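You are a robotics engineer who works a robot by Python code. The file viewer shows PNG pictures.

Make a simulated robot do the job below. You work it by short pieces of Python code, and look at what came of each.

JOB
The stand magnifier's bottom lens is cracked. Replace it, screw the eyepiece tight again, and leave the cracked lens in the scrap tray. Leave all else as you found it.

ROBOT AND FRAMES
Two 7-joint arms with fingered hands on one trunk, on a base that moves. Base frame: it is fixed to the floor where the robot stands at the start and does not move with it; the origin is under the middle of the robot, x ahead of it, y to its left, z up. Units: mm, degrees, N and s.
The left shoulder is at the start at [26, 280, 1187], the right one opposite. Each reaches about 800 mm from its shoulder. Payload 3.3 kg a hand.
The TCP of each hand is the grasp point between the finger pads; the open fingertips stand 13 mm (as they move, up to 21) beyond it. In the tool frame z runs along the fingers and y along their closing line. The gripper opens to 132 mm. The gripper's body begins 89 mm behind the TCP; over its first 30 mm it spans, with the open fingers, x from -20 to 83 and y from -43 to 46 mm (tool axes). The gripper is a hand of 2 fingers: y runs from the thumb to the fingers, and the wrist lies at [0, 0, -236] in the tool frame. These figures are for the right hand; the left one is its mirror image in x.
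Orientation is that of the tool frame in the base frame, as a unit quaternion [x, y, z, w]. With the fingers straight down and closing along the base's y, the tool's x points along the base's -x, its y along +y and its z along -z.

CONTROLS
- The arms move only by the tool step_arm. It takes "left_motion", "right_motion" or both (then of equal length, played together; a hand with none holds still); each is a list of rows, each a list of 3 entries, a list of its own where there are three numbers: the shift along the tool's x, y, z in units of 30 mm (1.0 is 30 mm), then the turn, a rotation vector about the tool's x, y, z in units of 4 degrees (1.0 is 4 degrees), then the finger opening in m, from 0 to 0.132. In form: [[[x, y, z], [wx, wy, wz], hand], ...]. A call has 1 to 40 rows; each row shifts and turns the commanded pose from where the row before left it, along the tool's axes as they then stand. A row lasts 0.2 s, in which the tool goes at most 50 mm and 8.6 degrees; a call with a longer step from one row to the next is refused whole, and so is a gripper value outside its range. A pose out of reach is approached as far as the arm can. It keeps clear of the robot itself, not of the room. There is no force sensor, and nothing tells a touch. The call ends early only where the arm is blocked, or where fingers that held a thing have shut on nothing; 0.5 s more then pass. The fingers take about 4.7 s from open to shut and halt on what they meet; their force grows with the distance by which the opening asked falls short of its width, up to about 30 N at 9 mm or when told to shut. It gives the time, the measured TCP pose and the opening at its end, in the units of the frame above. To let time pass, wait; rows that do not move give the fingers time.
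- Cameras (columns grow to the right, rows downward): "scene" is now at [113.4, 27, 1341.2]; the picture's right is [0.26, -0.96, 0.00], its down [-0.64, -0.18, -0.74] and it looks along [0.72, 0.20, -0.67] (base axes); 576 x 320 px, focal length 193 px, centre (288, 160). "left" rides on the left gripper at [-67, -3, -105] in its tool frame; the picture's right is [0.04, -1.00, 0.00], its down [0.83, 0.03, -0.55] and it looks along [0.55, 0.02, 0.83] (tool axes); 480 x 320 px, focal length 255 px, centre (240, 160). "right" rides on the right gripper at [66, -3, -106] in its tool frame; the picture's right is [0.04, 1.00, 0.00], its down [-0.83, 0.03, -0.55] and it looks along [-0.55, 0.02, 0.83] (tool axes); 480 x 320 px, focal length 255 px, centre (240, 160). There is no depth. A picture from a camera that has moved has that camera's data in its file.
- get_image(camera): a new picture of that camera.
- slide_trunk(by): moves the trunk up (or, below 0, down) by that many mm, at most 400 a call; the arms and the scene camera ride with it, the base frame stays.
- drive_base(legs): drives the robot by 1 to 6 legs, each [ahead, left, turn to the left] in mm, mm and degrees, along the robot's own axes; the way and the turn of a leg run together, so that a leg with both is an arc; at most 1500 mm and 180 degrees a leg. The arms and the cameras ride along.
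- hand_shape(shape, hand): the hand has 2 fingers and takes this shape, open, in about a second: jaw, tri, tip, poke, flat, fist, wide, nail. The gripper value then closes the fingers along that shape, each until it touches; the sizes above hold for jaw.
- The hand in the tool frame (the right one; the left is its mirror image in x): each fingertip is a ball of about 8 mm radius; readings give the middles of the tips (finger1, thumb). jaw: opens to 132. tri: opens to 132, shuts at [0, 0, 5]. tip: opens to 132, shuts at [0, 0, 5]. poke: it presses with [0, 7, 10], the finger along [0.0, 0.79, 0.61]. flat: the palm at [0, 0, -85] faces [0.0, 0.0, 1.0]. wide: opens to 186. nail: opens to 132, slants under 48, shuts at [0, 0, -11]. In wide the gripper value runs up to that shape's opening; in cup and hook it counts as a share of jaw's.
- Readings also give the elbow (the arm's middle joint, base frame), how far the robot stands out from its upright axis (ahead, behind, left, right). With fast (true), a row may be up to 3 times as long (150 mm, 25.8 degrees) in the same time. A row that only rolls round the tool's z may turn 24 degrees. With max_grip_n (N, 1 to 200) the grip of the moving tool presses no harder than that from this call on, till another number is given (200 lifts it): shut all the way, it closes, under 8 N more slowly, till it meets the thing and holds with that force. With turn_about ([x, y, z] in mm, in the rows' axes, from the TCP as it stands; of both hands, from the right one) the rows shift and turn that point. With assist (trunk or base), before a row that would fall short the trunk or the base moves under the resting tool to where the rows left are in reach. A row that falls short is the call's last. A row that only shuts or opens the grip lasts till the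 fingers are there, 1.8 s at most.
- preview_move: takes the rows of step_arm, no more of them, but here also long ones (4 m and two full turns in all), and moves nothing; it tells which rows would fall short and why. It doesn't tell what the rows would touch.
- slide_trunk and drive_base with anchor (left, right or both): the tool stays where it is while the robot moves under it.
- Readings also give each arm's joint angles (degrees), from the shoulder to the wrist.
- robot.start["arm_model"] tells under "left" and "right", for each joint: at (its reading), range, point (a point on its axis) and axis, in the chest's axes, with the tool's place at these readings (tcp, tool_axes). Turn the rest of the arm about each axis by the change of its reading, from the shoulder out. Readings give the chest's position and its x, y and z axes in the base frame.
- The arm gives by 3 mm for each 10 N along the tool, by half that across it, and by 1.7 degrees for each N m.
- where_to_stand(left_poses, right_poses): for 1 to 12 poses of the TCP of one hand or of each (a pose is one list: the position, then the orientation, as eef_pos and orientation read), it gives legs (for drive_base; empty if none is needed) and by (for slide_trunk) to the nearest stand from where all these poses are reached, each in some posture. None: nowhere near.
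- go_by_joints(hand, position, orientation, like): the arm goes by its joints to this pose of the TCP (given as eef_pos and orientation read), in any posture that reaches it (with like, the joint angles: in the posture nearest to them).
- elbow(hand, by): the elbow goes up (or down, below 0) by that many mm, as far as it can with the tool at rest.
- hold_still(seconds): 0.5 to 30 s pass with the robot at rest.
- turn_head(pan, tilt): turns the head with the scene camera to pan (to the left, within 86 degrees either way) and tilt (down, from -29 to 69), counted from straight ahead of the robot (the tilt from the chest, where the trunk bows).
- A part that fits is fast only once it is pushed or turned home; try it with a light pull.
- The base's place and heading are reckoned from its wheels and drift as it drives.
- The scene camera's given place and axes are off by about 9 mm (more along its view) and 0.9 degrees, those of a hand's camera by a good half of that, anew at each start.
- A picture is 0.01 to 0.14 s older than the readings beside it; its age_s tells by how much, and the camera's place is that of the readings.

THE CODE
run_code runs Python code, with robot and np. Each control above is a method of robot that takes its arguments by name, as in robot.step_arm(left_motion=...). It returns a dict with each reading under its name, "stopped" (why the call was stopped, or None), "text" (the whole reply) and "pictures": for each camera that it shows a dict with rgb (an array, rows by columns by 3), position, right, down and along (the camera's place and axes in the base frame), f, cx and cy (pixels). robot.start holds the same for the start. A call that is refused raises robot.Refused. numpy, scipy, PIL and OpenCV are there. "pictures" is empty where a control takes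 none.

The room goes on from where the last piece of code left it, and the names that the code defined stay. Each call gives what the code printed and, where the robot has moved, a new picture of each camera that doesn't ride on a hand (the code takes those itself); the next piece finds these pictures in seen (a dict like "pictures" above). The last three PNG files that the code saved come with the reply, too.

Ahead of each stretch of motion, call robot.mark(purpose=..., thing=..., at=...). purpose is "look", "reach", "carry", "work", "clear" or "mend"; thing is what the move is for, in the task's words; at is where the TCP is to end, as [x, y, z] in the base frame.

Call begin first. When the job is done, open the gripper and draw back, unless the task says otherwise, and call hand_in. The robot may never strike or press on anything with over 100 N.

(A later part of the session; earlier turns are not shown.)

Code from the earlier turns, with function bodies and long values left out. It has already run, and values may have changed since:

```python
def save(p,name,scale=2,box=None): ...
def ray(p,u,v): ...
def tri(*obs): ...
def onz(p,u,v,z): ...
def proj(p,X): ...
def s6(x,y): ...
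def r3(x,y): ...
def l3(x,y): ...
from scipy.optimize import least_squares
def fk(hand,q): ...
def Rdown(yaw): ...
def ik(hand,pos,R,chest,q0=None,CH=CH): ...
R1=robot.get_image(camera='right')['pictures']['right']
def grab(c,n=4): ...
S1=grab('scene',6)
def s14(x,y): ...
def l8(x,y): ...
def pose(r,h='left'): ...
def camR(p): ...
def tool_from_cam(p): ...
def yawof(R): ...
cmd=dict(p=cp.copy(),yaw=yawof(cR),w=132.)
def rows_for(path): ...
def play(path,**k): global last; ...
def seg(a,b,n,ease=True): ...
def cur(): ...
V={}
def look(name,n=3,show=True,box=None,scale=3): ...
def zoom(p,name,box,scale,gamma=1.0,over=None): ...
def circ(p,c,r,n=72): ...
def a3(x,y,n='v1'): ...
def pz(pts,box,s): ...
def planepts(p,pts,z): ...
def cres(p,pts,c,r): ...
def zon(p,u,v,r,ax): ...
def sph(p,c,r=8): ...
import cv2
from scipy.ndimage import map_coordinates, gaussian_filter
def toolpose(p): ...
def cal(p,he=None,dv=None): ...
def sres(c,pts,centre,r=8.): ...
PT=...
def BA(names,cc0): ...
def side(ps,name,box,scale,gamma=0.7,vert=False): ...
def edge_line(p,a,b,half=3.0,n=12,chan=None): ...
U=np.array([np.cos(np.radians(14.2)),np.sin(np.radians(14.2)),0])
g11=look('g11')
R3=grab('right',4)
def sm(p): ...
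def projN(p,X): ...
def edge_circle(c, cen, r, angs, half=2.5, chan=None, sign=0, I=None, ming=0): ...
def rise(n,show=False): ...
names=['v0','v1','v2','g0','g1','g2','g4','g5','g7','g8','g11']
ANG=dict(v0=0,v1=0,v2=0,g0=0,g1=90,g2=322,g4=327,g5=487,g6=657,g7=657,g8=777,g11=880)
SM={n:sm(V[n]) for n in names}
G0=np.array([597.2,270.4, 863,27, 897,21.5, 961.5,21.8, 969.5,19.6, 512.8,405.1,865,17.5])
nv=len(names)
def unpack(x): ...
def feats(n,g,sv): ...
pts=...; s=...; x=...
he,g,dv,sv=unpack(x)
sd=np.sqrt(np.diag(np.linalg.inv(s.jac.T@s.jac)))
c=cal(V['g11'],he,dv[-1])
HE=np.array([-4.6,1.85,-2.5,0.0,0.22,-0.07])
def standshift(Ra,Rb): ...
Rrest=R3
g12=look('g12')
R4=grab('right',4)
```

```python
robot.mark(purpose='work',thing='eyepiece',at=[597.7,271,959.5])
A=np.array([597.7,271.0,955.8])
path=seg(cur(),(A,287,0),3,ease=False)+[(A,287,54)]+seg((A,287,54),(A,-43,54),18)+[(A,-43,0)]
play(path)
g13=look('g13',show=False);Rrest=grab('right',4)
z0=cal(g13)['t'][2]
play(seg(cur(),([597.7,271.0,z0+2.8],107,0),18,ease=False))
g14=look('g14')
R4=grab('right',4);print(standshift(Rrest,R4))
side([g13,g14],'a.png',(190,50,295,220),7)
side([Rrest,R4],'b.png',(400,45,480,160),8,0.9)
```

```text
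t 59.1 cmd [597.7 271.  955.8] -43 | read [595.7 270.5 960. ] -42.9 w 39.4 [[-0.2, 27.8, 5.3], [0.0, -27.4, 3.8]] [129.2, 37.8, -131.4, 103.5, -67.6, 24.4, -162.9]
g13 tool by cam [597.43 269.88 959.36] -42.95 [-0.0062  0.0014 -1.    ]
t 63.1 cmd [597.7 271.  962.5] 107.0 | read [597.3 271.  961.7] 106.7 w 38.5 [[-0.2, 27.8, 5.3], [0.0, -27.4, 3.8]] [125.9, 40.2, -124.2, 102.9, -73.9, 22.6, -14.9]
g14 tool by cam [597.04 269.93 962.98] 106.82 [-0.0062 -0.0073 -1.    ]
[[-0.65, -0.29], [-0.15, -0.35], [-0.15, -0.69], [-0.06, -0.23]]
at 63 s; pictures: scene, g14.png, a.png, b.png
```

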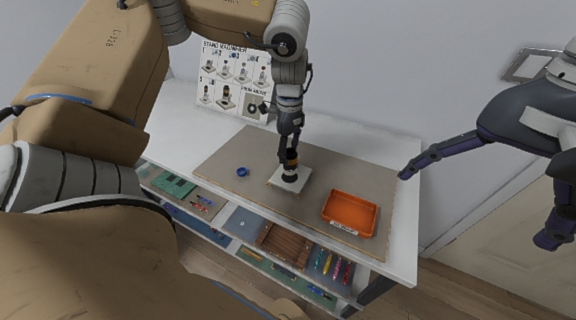

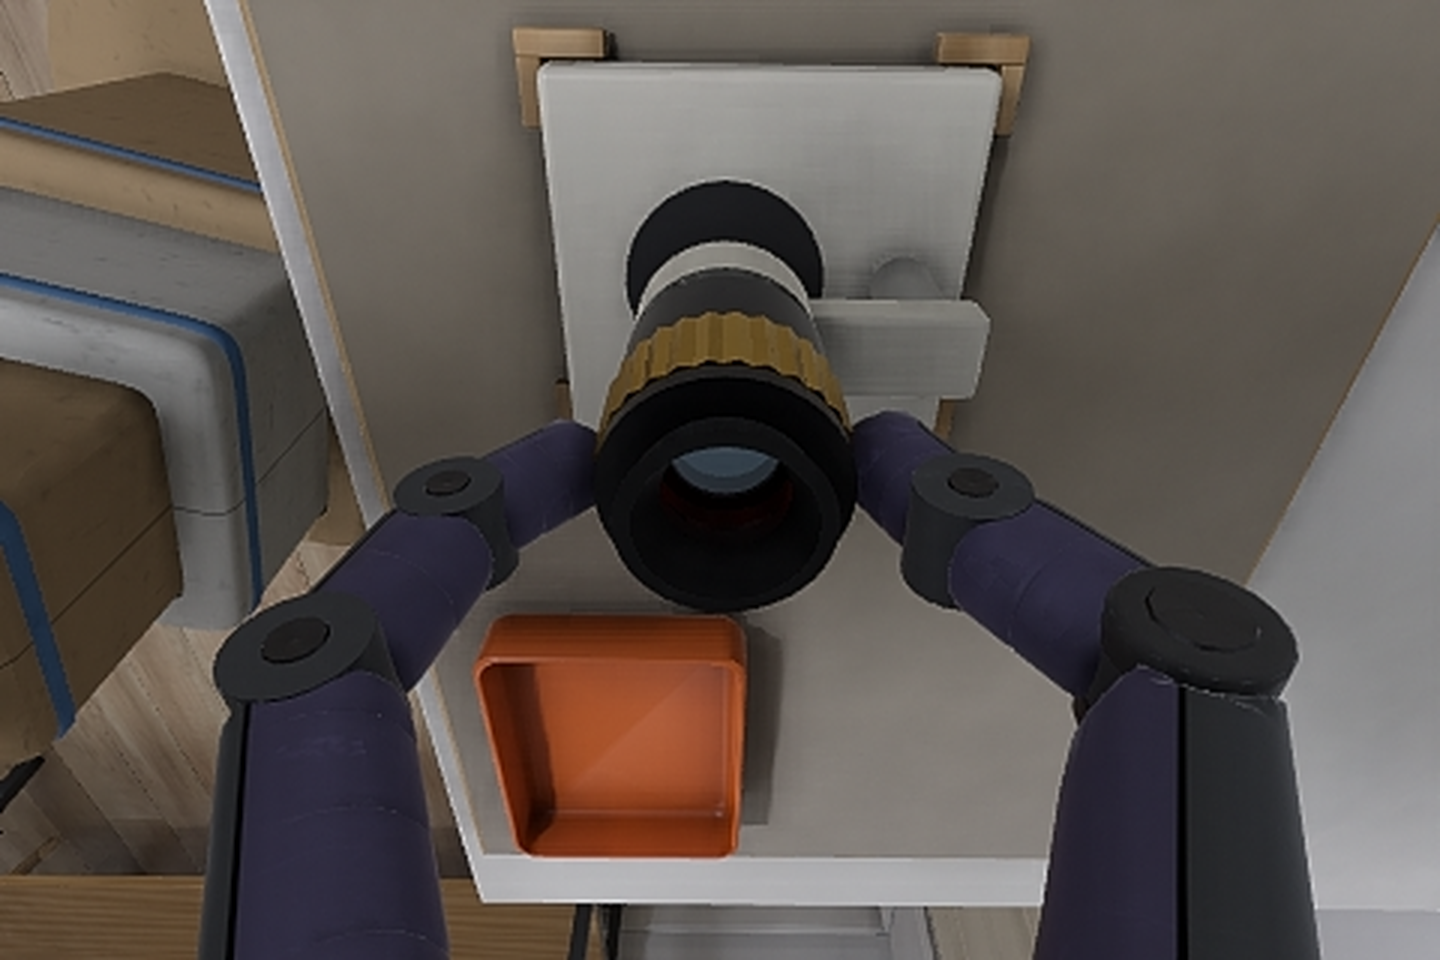

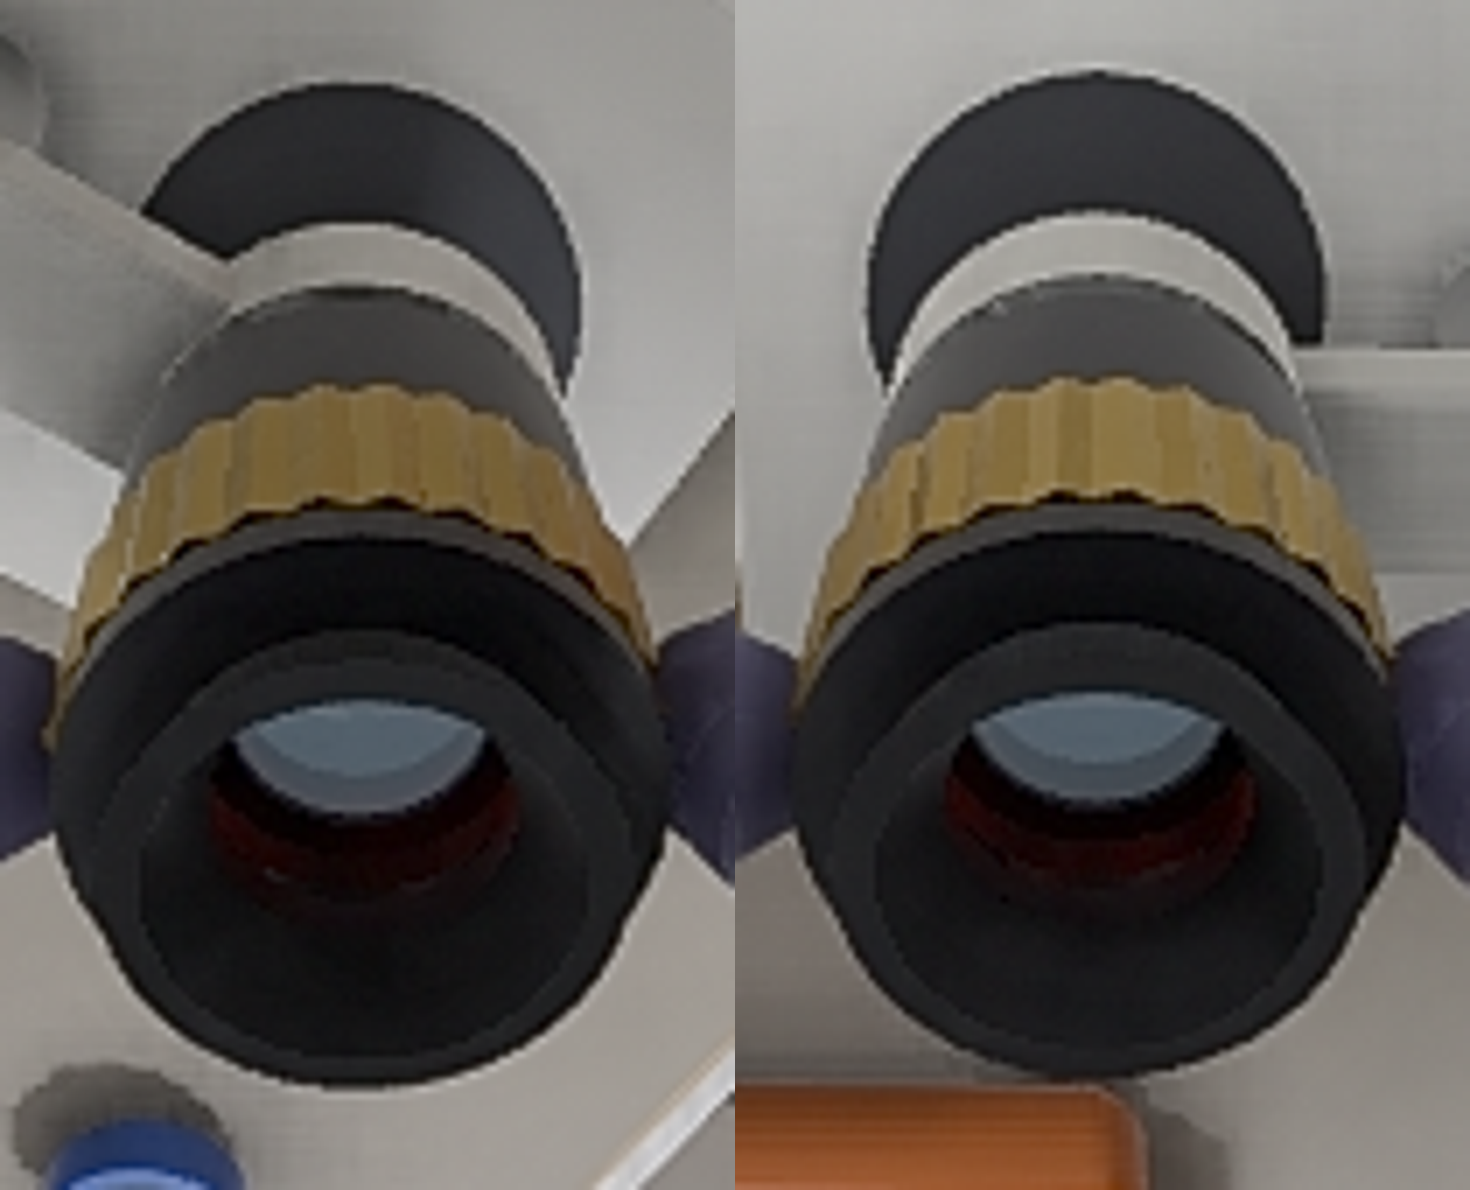

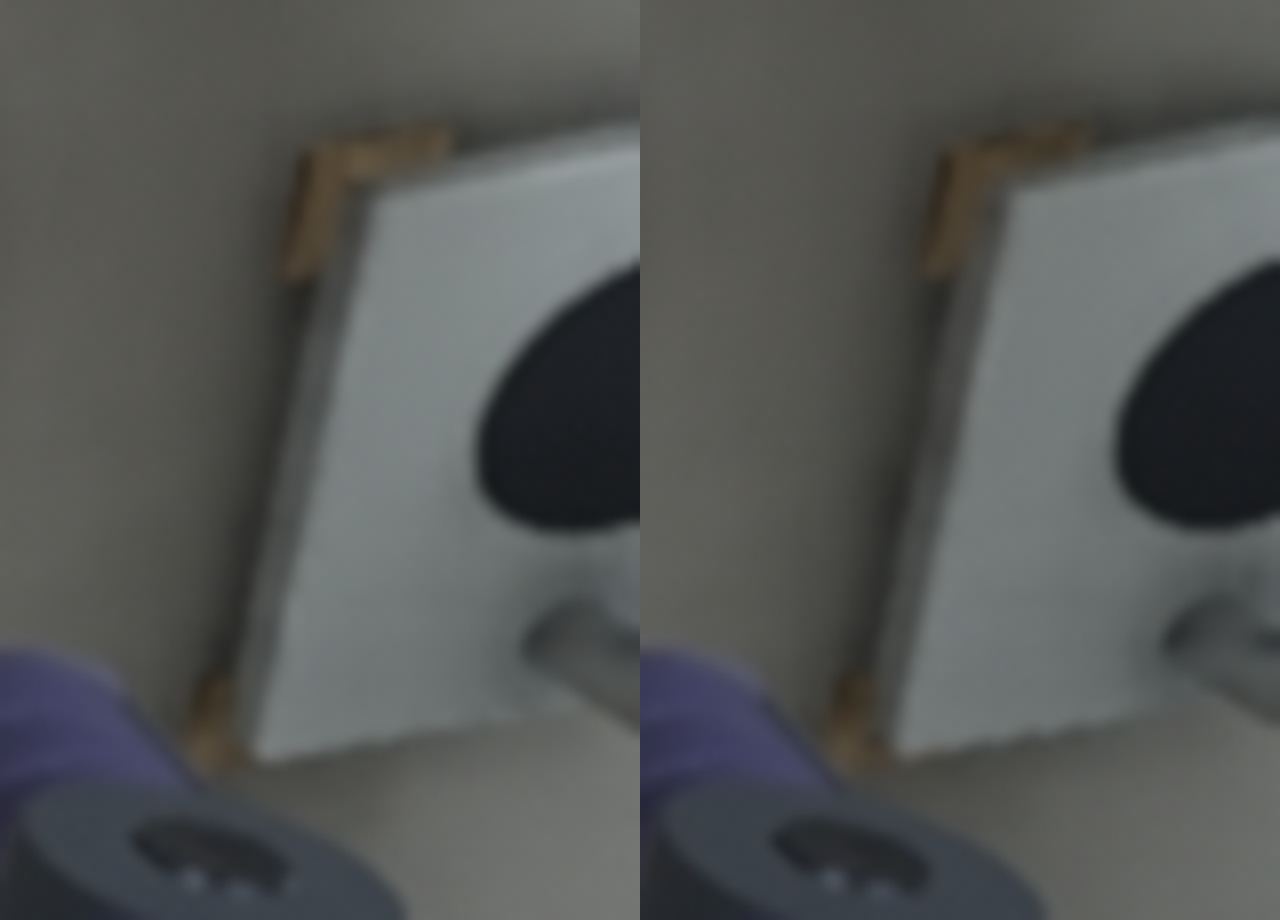

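```python
heA,gA=he.copy(),g.copy()
def rise(n,r0):
    I=sm(V[n]);x=np.r_[np.zeros(6),0,0,r0]
    for it in range(4):
        F=lambda x:feats('gx',gA,x[6:])
        pts=[edge_circle(cal(V[n],heA,x[:6]),ce,r,an,[3,2,1.5,1.2][it],ch,sg,I,ming=12) for ce,r,an,sg,ch in F(x)]
        def f(x):
            c=cal(V[n],heA,x[:6]);e=np.concatenate([cres(c,p,ce,r) for p,(ce,r,*_) in zip(pts,F(x))]);e=np.sign(e)*np.sqrt(np.log1p((e/.3)**2))*.6
            return np.r_[e,x/[.55,.55,.55,.1,.1,.1,.5,.5,50]]
        x=least_squares(f,x).x
    return x.round(2),cal(V[n],heA,x[:6])['t'].round(1)
for n in ['g11','g12','g13','g14']:print(n,*rise(n,3))
for n in V:print(n,V[n]['read']['chest position'],V[n]['read']['trunk travel left (down, up)'],V[n]['read']['left_elbow'])
```

```text
g11 [ 0.02  0.07 -0.03  0.05 -0.02 -0.   -0.02 -0.06  2.85] [597.1 270.9 958.3]
g12 [ 0.22 -0.57 -0.32  0.04 -0.04  0.   -0.18  0.47  2.22] [597.9 271.4 960.7]
g13 [-0.11 -0.15  0.1  -0.02  0.01 -0.    0.09  0.12  2.66] [596.5 270.  959.8]
g14 [ 0.22  0.05 -0.03 -0.11  0.02 -0.   -0.18 -0.04  4.14] [597.4 270.5 962.3]
v0 [206.6, -54.9, 1186.3] [-469.0, 292.0] [377.4, 358.1, 1394.3]
v1 [206.3, -55.2, 1186.2] [-469.0, 292.0] [406.0, 377.6, 1352.6]
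v2 [207.8, -55.7, 1187.5] [-469.0, 292.0] [429.1, 383.9, 1321.3]
g0 [208.0, -55.5, 1187.5] [-469.0, 292.0] [426.2, 385.0, 1317.6]
g1 [208.8, -55.3, 1187.4] [-469.0, 292.0] [433.0, 394.5, 1295.8]
g2 [206.7, -55.6, 1186.4] [-469.0, 292.0] [433.7, 396.7, 1297.5]
g3 [207.9, -54.2, 1187.9] [-469.0, 292.0] [432.6, 394.7, 1296.4]
g4 [206.3, -55.9, 1186.0] [-469.0, 292.0] [430.9, 380.9, 1317.0]
g5 [206.1, -54.1, 1186.5] [-469.0, 292.0] [428.0, 393.2, 1303.8]
g6 [207.5, -54.5, 1188.0] [-469.0, 292.0] [434.1, 395.8, 1294.6]
g7 [206.6, -56.9, 1186.9] [-469.0, 292.0] [429.1, 385.2, 1319.0]
g8 [206.7, -54.3, 1186.9] [-469.0, 292.0] [433.1, 393.7, 1301.5]
g9 [208.8, -54.9, 1187.6] [-469.0, 292.0] [432.3, 388.3, 1310.2]
g10 [208.5, -54.9, 1187.7] [-469.0, 292.0] [431.9, 392.5, 1309.2]
g11 [205.8, -54.7, 1187.4] [-469.0, 292.0] [431.6, 393.0, 1302.9]
g12 [208.1, -54.4, 1185.4] [-469.0, 292.0] [434.3, 391.2, 1306.7]
g13 [206.3, -56.2, 1187.3] [-469.0, 292.0] [429.7, 380.8, 1321.7]
g14 [208.6, -54.5, 1186.3] [-469.0, 292.0] [430.8, 393.5, 1306.2]
at 63 s; pictures: none, as the robot has not moved
```

```python
robot.mark(purpose='carry',thing='eyepiece',at=[597.7,271,966])
play(seg(cur(),([597.7,271.0,966],119,0),3,ease=False))
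g15=look('g15',show=False)
R5=grab('right',4);print(standshift(R4,R5))
print(*rise('g15',6))
side([g14,g15],'a.png',(190,50,295,220),7)
side([R4,R5],'b.png',(400,45,480,160),8,0.9)
```

```text
t 63.9 cmd [597.7 271.  966. ] 119.0 | read [598.  270.5 966.2] 118.8 w 38.5 [[-0.2, 27.8, 5.3], [0.0, -27.4, 3.8]] [125.3, 40.4, -122.3, 102.4, -75.6, 22.5, -3.3]
g15 tool by cam [598.61 269.14 966.78] 118.93 [-0.0046 -0.0053 -1.    ]
[[1.43, 0.52], [0.72, 0.85], [1.43, 0.94], [-0.08, -0.08]]
[-0.38  0.34 -0.41 -0.03 -0.02 -0.    0.31 -0.28  4.67] [597.9 270.2 966.1]
at 64 s; pictures: scene, a.png, b.png
```

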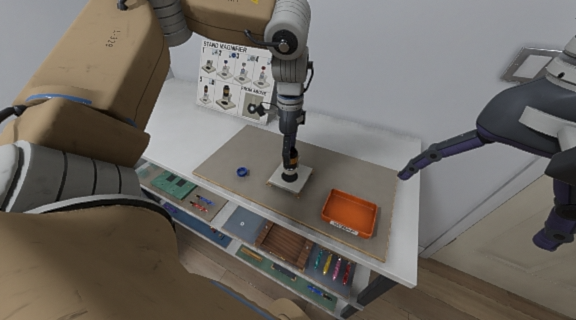

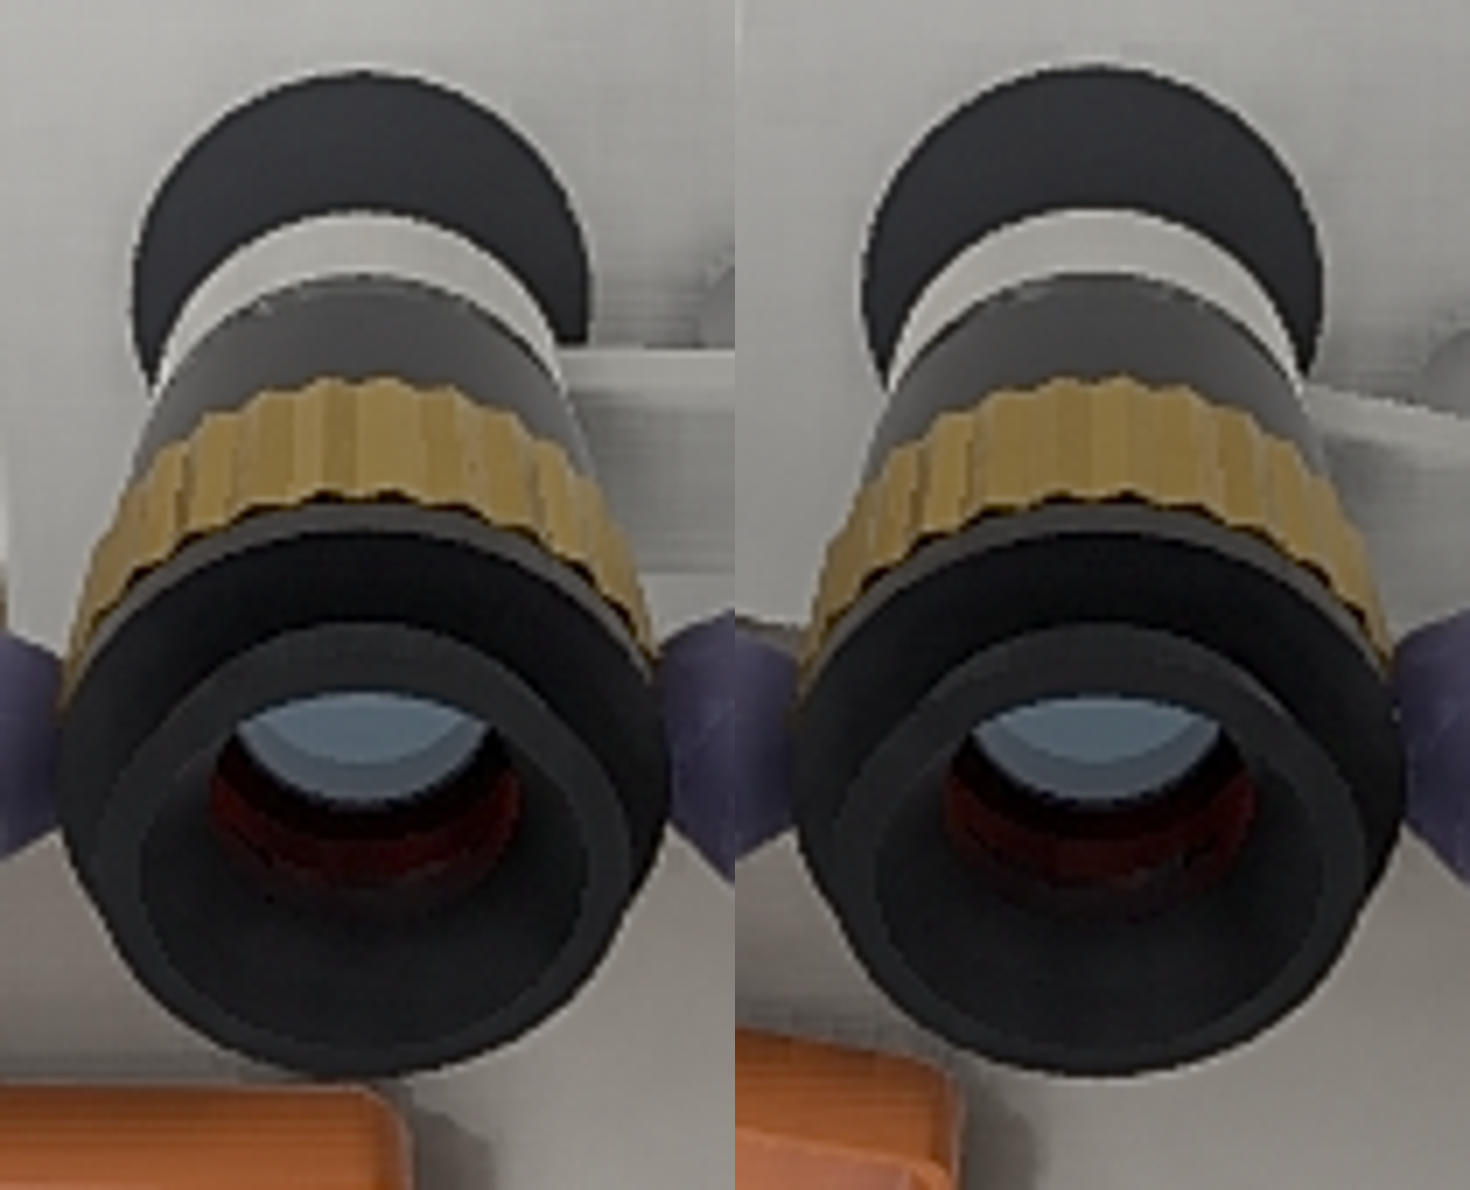

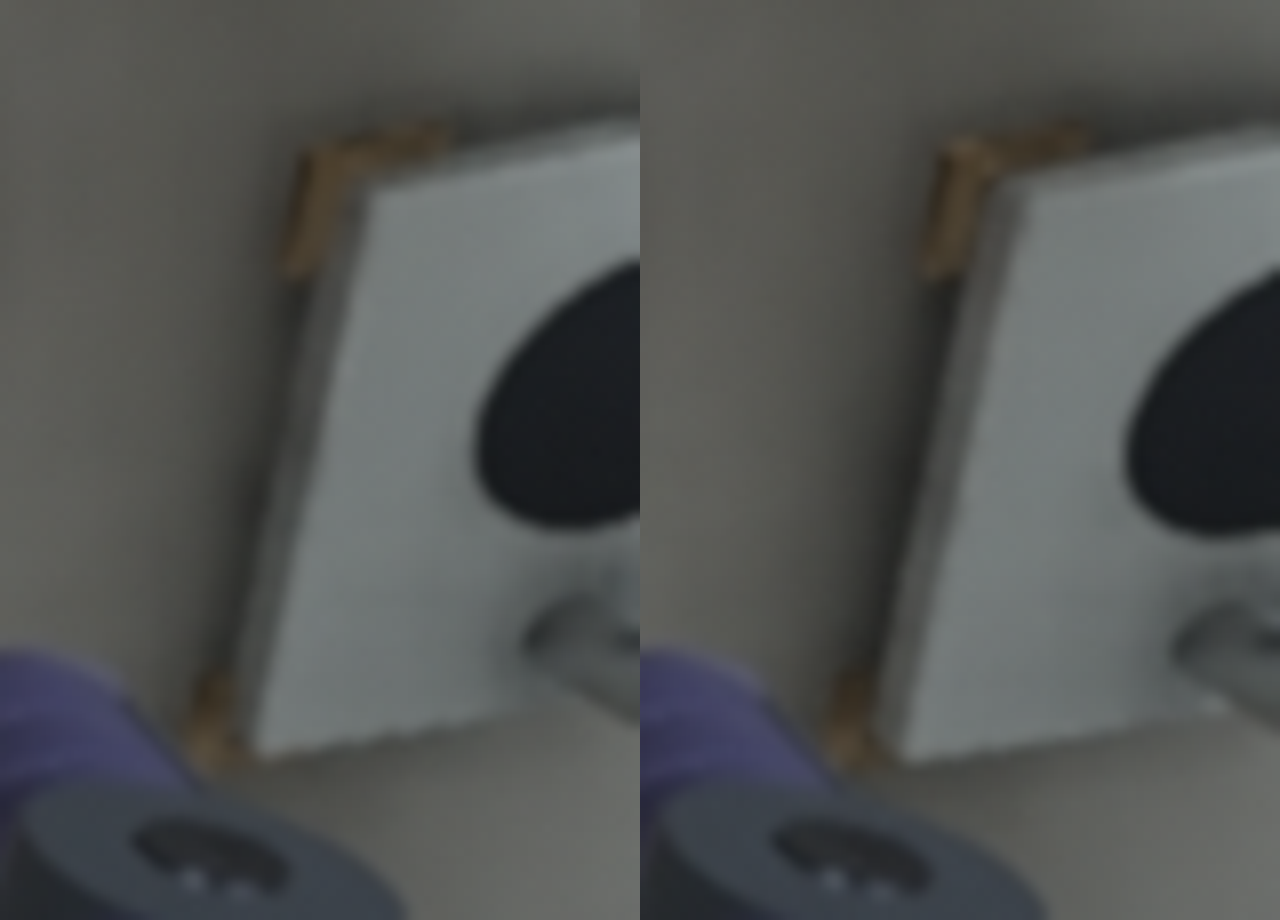

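```python
robot.mark(purpose='work',thing='eyepiece',at=[597.5,271,964.5])
P1=([597.5,271.0,961.5],150,0);P2=([597.5,271,962],250,0);P3=([597.5,271,964.8],287,0)
play(seg(cur(),P1,4,ease=False)+seg(P1,P2,12,ease=False)+seg(P2,P3,5,ease=False))
g16=look('g16',show=False)
R5=grab('right',4);print(standshift(R4,R5))
print(*rise('g16',5))
side([g14,g16],'a.png',(190,50,295,220),7)
side([R4,R5],'b.png',(400,45,480,160),8,0.9)
```

```text
t 68.5 cmd [597.5 271.  964.8] 287.0 | read [596.4 272.4 965.7] -73.3 w 37.9 [[-0.2, 29.3, 5.8], [0.0, -25.5, 4.5]] [123.5, 40.9, -119.6, 101.8, -78.0, 21.6, 163.8]
g16 tool by cam [596.1  272.49 966.38] -73.12 [-0.009   0.0019 -1.    ]
[[2.82, -0.82], [0.9, -0.97], [2.52, -0.28], [-0.21, -0.12]]
[ 0.03 -0.68 -0.09 -0.01  0.01 -0.   -0.02  0.56  5.32] [596.3 271.8 966. ]
at 68 s; pictures: scene, a.png, b.png
```

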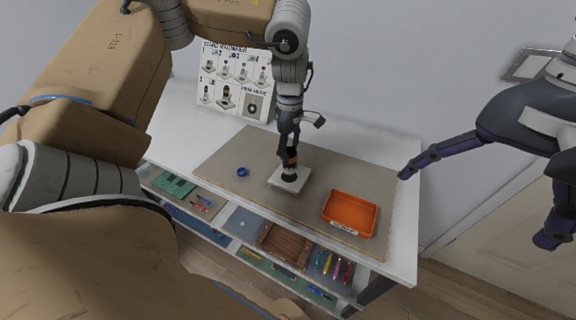

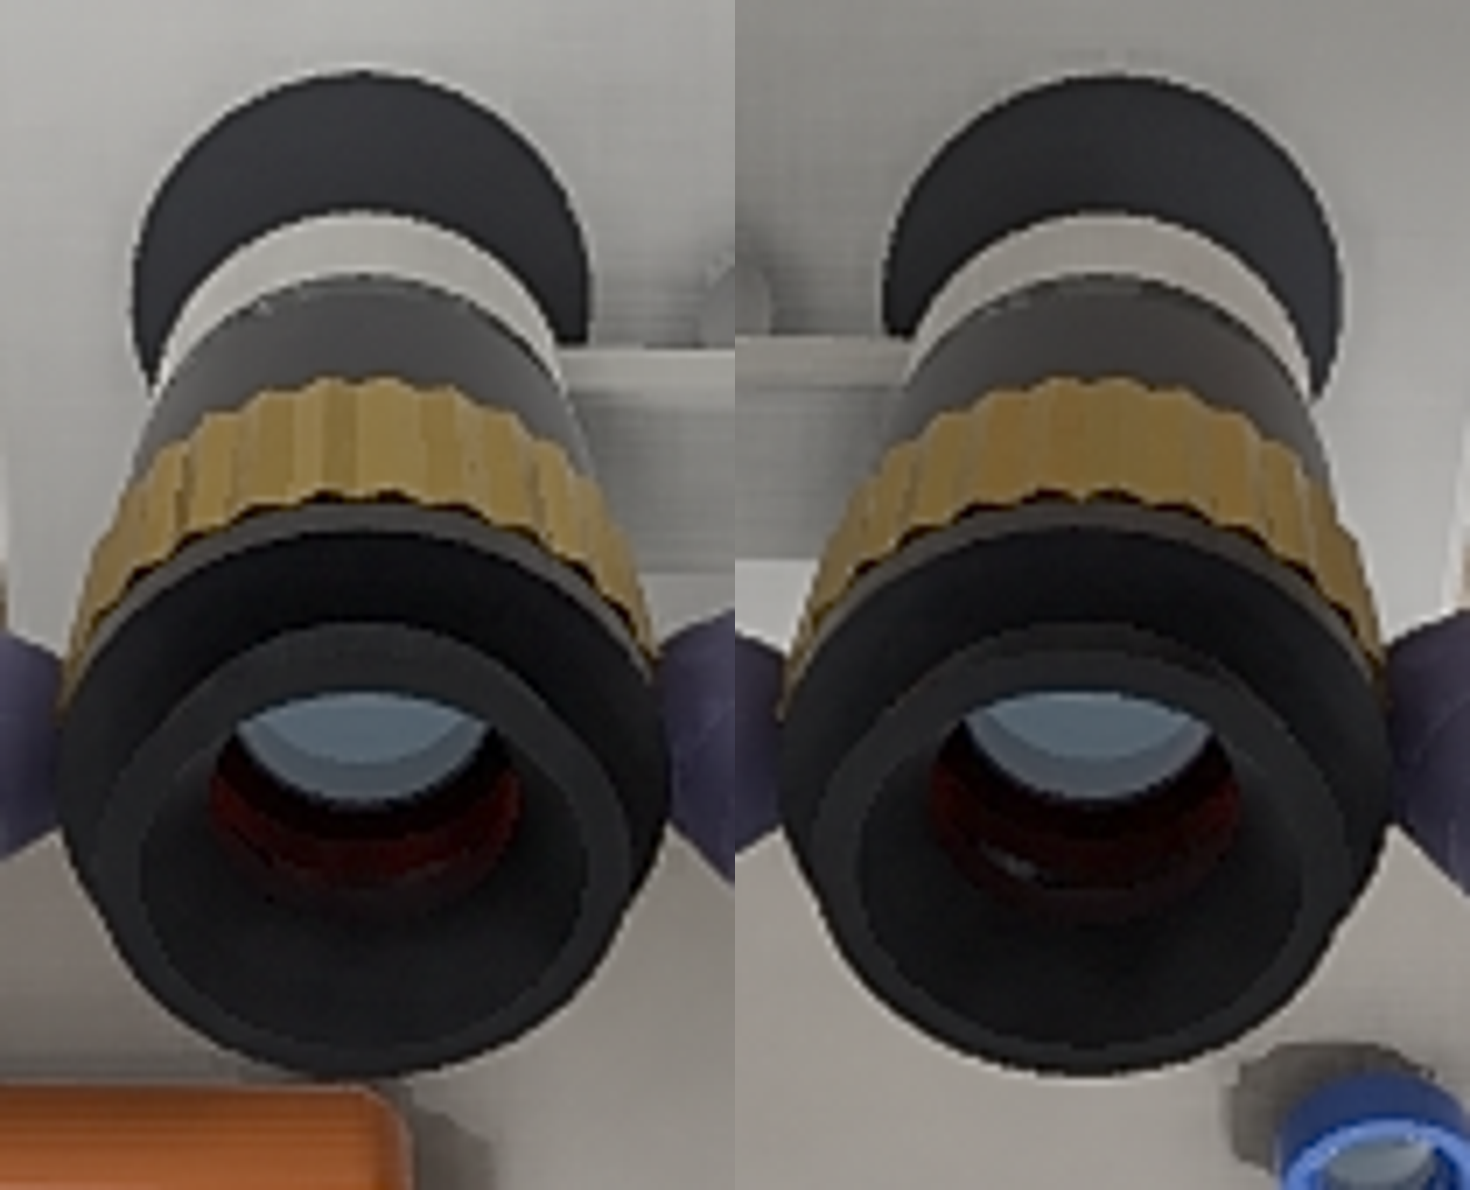

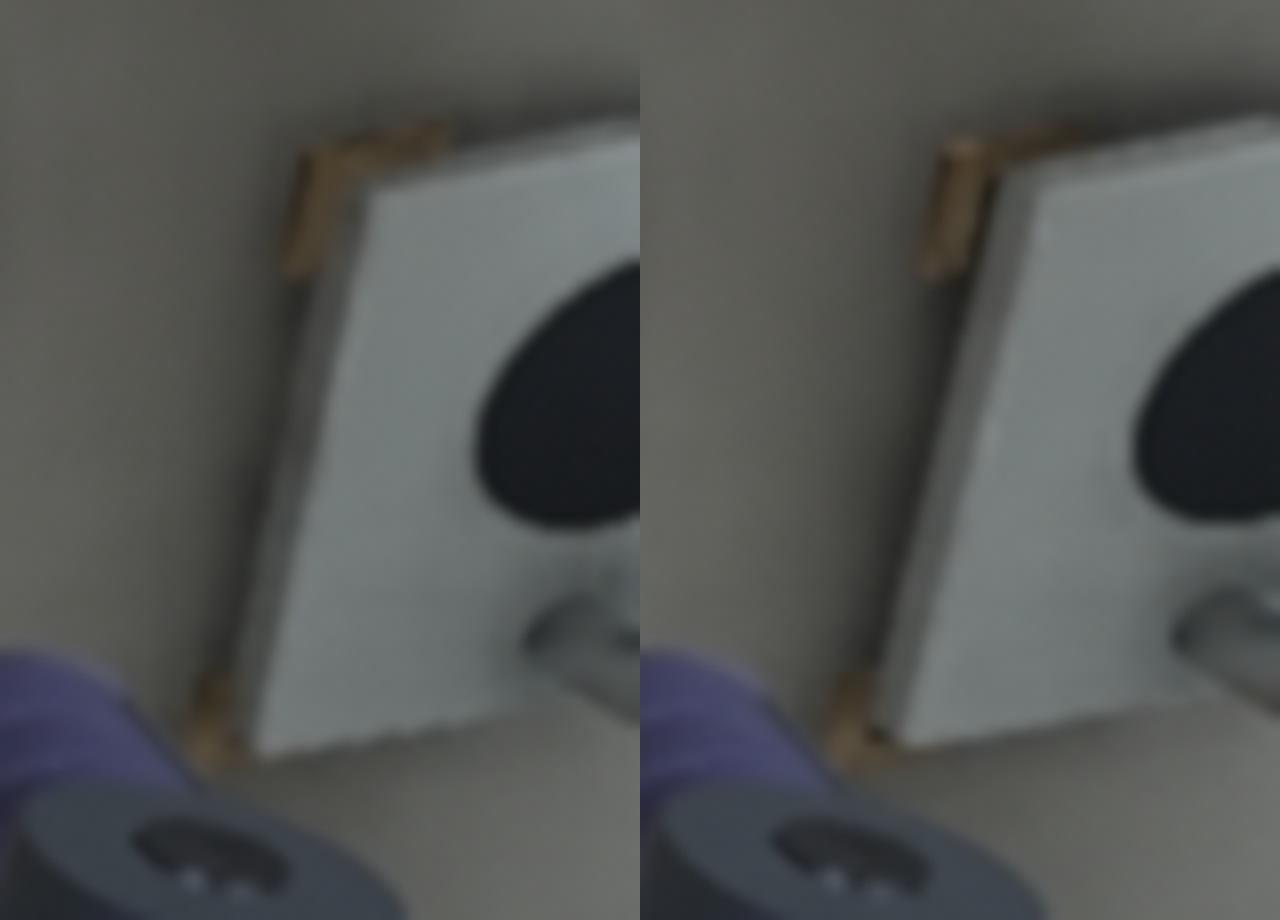

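```python
side([g12,g16],'a.png',(130,0,330,155),4,0.8)
S4=grab('scene',4)
side([S1,S4],'b.png',(260,140,320,205),12,0.9)
zoom(S4,'c.png',(190,35,285,130),11,1.0)
```

```text
at 68 s; pictures: a.png, b.png, c.png
```

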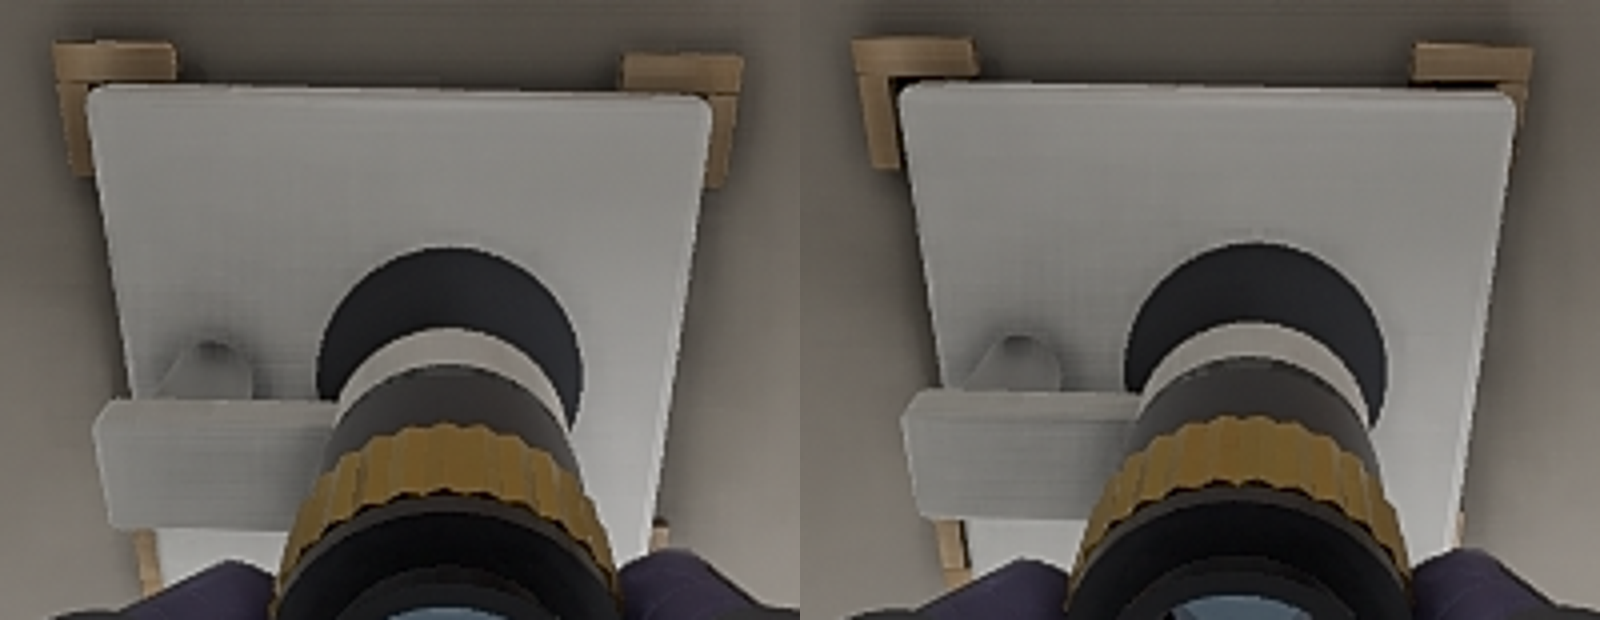

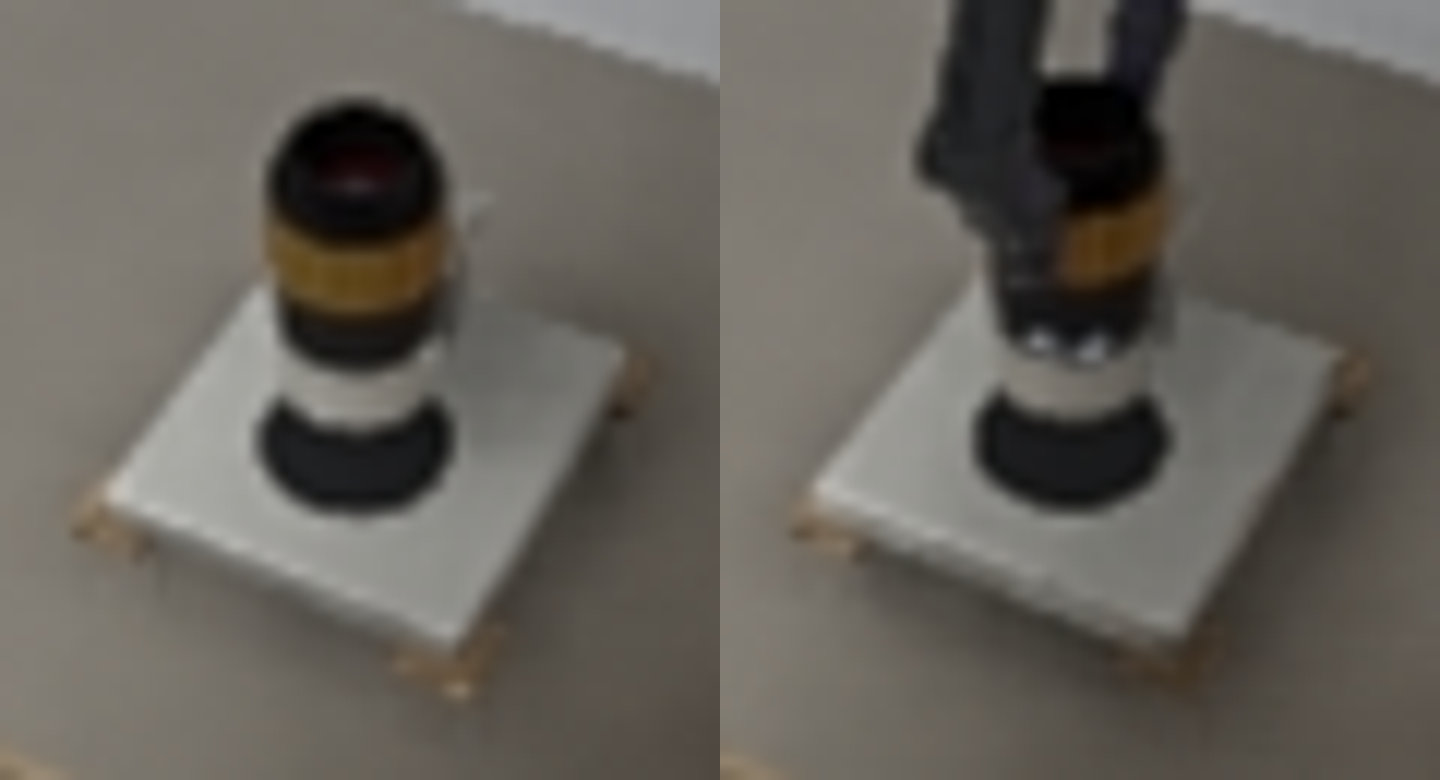

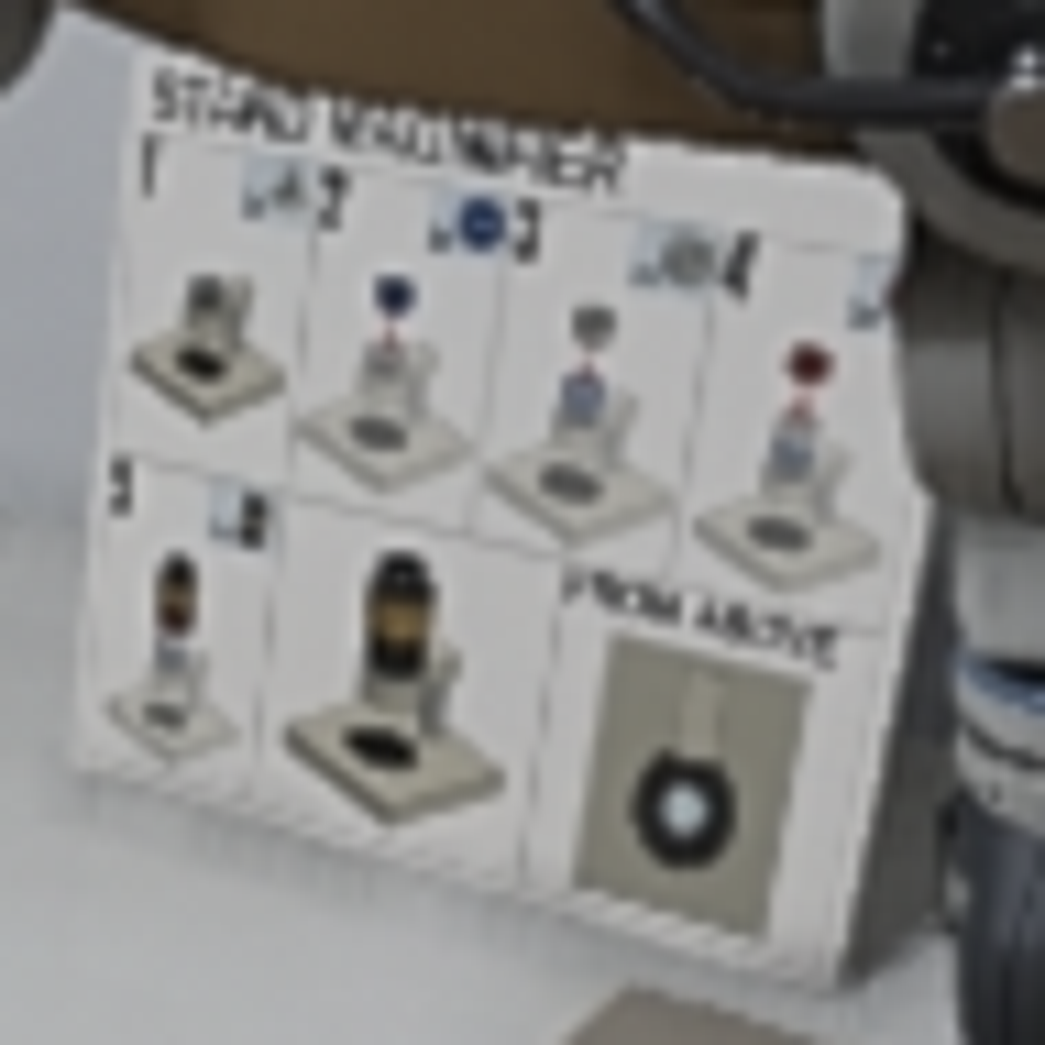

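```python
robot.mark(purpose='mend',thing='stand magnifier',at=[597.7,270.6,958.5])
A0=np.array([597.7,270.5,0])
play([(A0+U*du+[0,0,z],287,0) for du,z in [(2.5,964.5),(5,964),(5.5,962.8),(4,961.3),(2,959.8),(0,958.5)]])
g17=look('g17',show=False)
R5=grab('right',4);print(standshift(R4,R5))
print(*rise('g17',4))
side([V['g2'],g17],'a.png',(130,0,330,220),4,0.8)
side([R4,R5],'b.png',(400,45,480,160),8,0.9)
```

```text
t 69.9 cmd [597.7 270.5 958.5] 287 | read [597.6 269.3 961.5] -73.3 w 38.3 [[0.3, 27.0, 5.1], [-0.2, -28.2, 4.4]] [123.7, 40.3, -121.4, 102.0, -76.1, 21.4, 164.4]
g17 tool by cam [597.61 270.46 961.79] -73.29 [-0.0031  0.0022 -1.    ]
[[0.19, 0.66], [0.15, 0.57], [0.27, 0.64], [0.0, 0.23]]
[-0.31  0.28 -0.13 -0.01  0.   -0.    0.25 -0.23  3.76] [597.3 270.2 961.5]
at 70 s; pictures: scene, a.png, b.png
```

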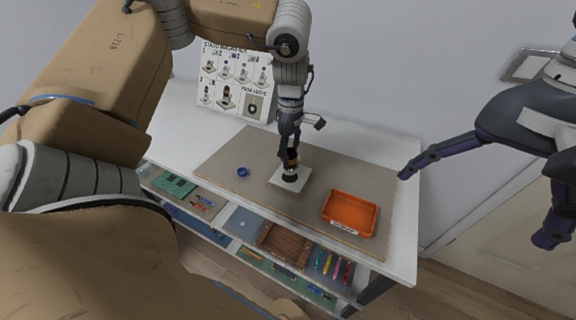

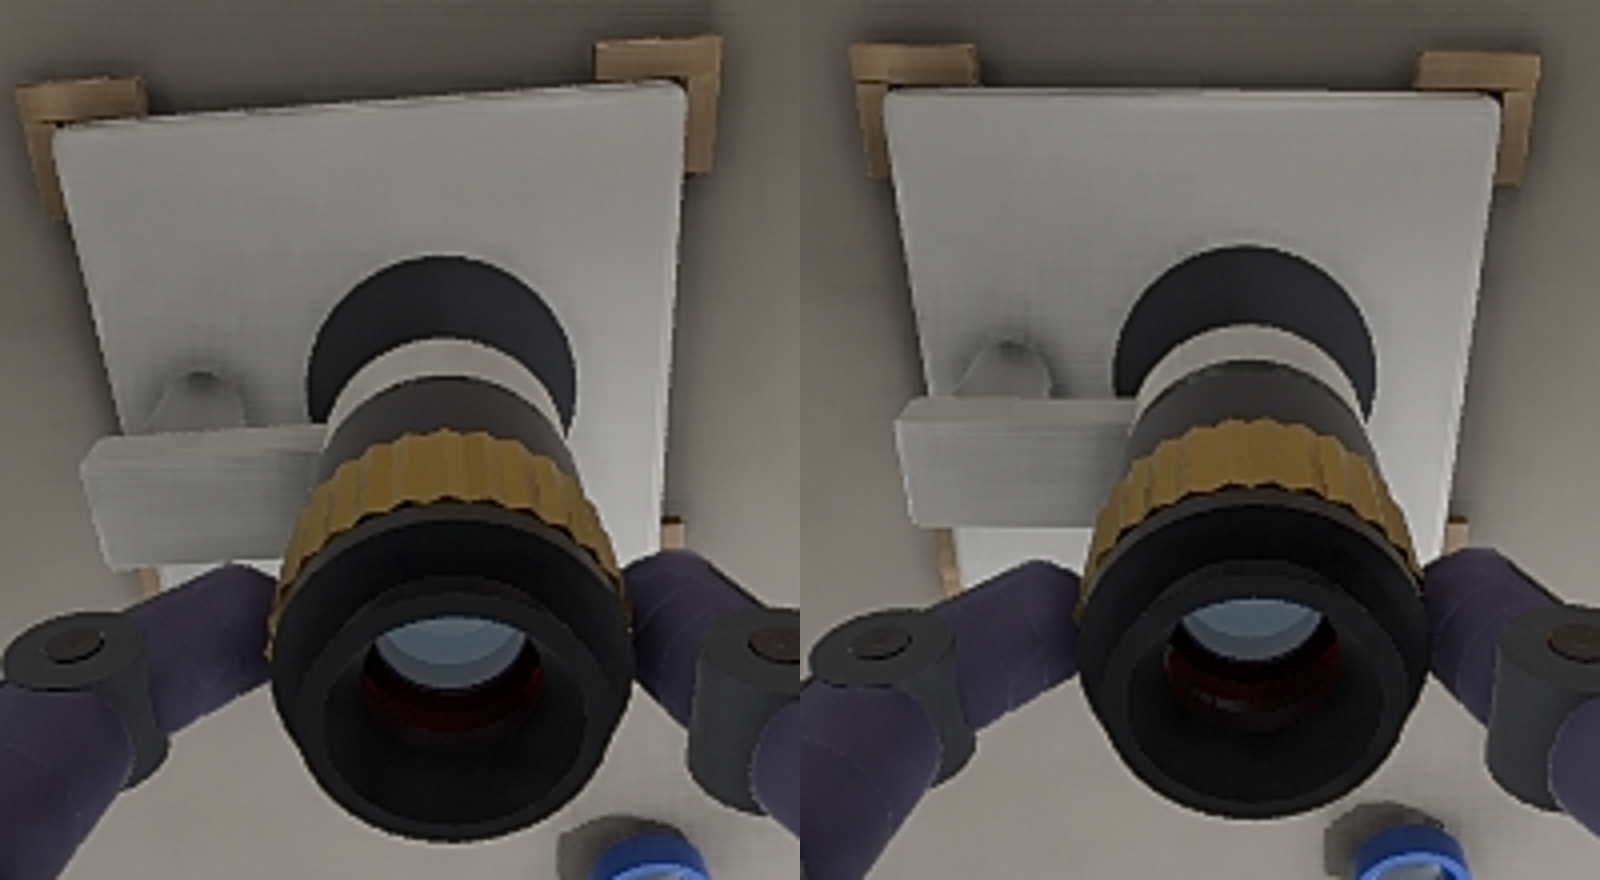

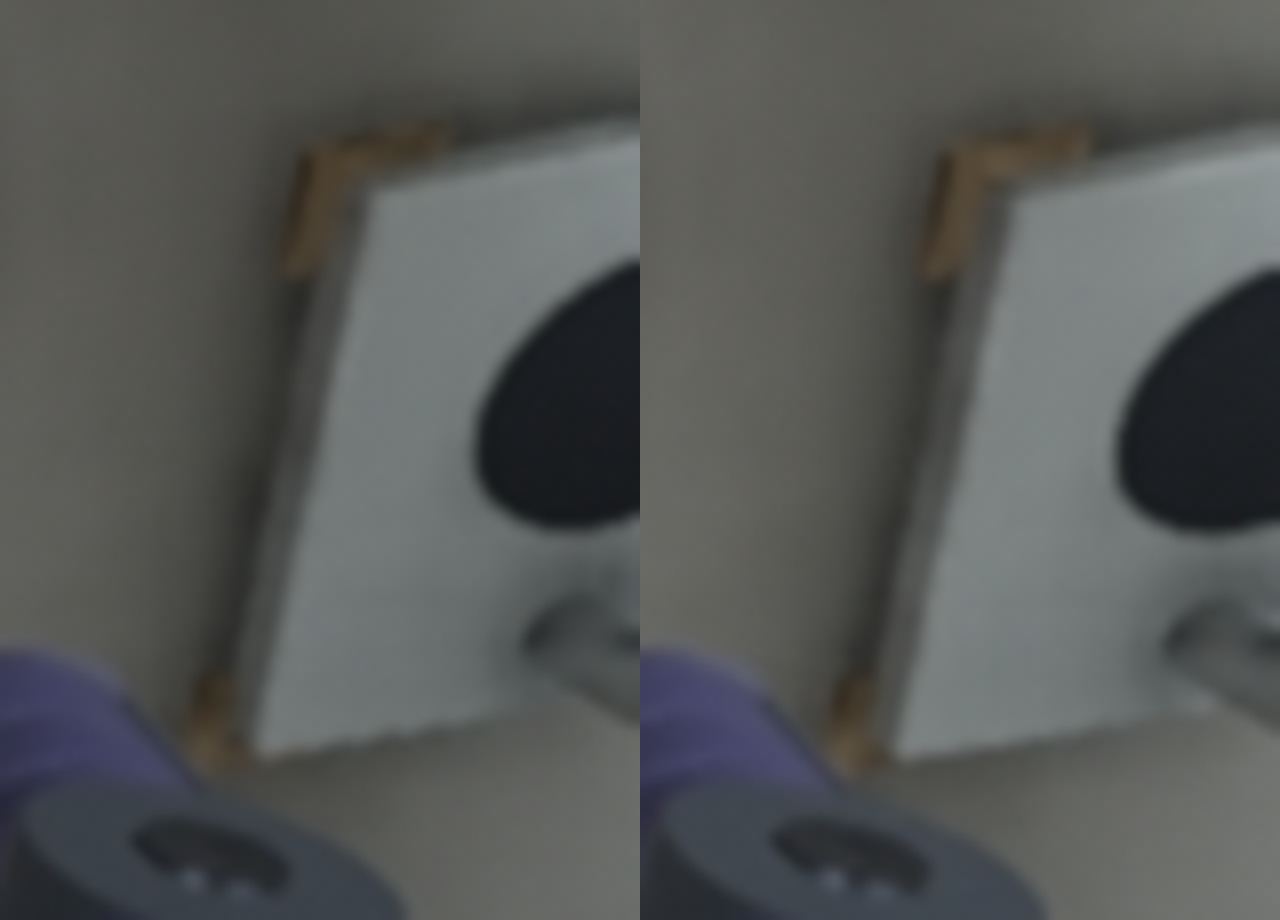

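```python
robot.mark(purpose='work',thing='eyepiece',at=[597.7,270.8,956])
A=np.array([597.7,270.8,954.8])
path=[(cmd['p'].copy(),287,54)]+seg((cmd['p'],287,54),(A,272,54),2,ease=False)+seg((A,272,54),(A,-43,54),17)+[(A,-43,0)]
play(path)
g18=look('g18',show=False);Rrest=grab('right',4)
r18,t18=rise('g18',3.7);print(r18,t18)
play(seg(cur(),([597.7,270.8,t18[2]+0.6],107,0),18,ease=False))
g19=look('g19',show=False);print(*rise('g19',4))
R4=grab('right',4);print(standshift(Rrest,R4))
side([g18,g19],'a.png',(190,50,295,220),7)
```

```text
t 76.2 cmd [597.7 270.8 954.8] -43 | read [596.4 271.9 957.1] -43.2 w 39.9 [[0.3, 27.3, 4.3], [-0.2, -28.2, 4.4]] [129.2, 37.9, -131.5, 103.6, -67.5, 24.1, -163.1]
g18 tool by cam [596.38 271.07 957.79] -43.14 [-0.0044  0.0018 -1.    ]
[ 0.07 -0.32  0.09 -0.01 -0.03 -0.   -0.06  0.26  3.29] [596.5 271.2 957.5]
t 80.2 cmd [597.7 270.8 958.1] 107.0 | read [597.5 269.3 962.9] 106.9 w 40.1 [[0.3, 27.3, 4.3], [0.1, -26.7, 4.0]] [124.9, 40.4, -122.9, 102.2, -74.7, 22.0, -15.2]
g19 tool by cam [599.   268.92 964.14] 107.01 [-0.002  -0.0042 -1.    ]
[-0.06 -0.2  -0.16 -0.01  0.03  0.    0.05  0.16  4.87] [598.2 268.9 963.4]
[[-0.5, 0.11], [0.23, -0.01], [-0.06, -0.24], [0.01, -0.0]]
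at 80 s; pictures: scene, a.png
```

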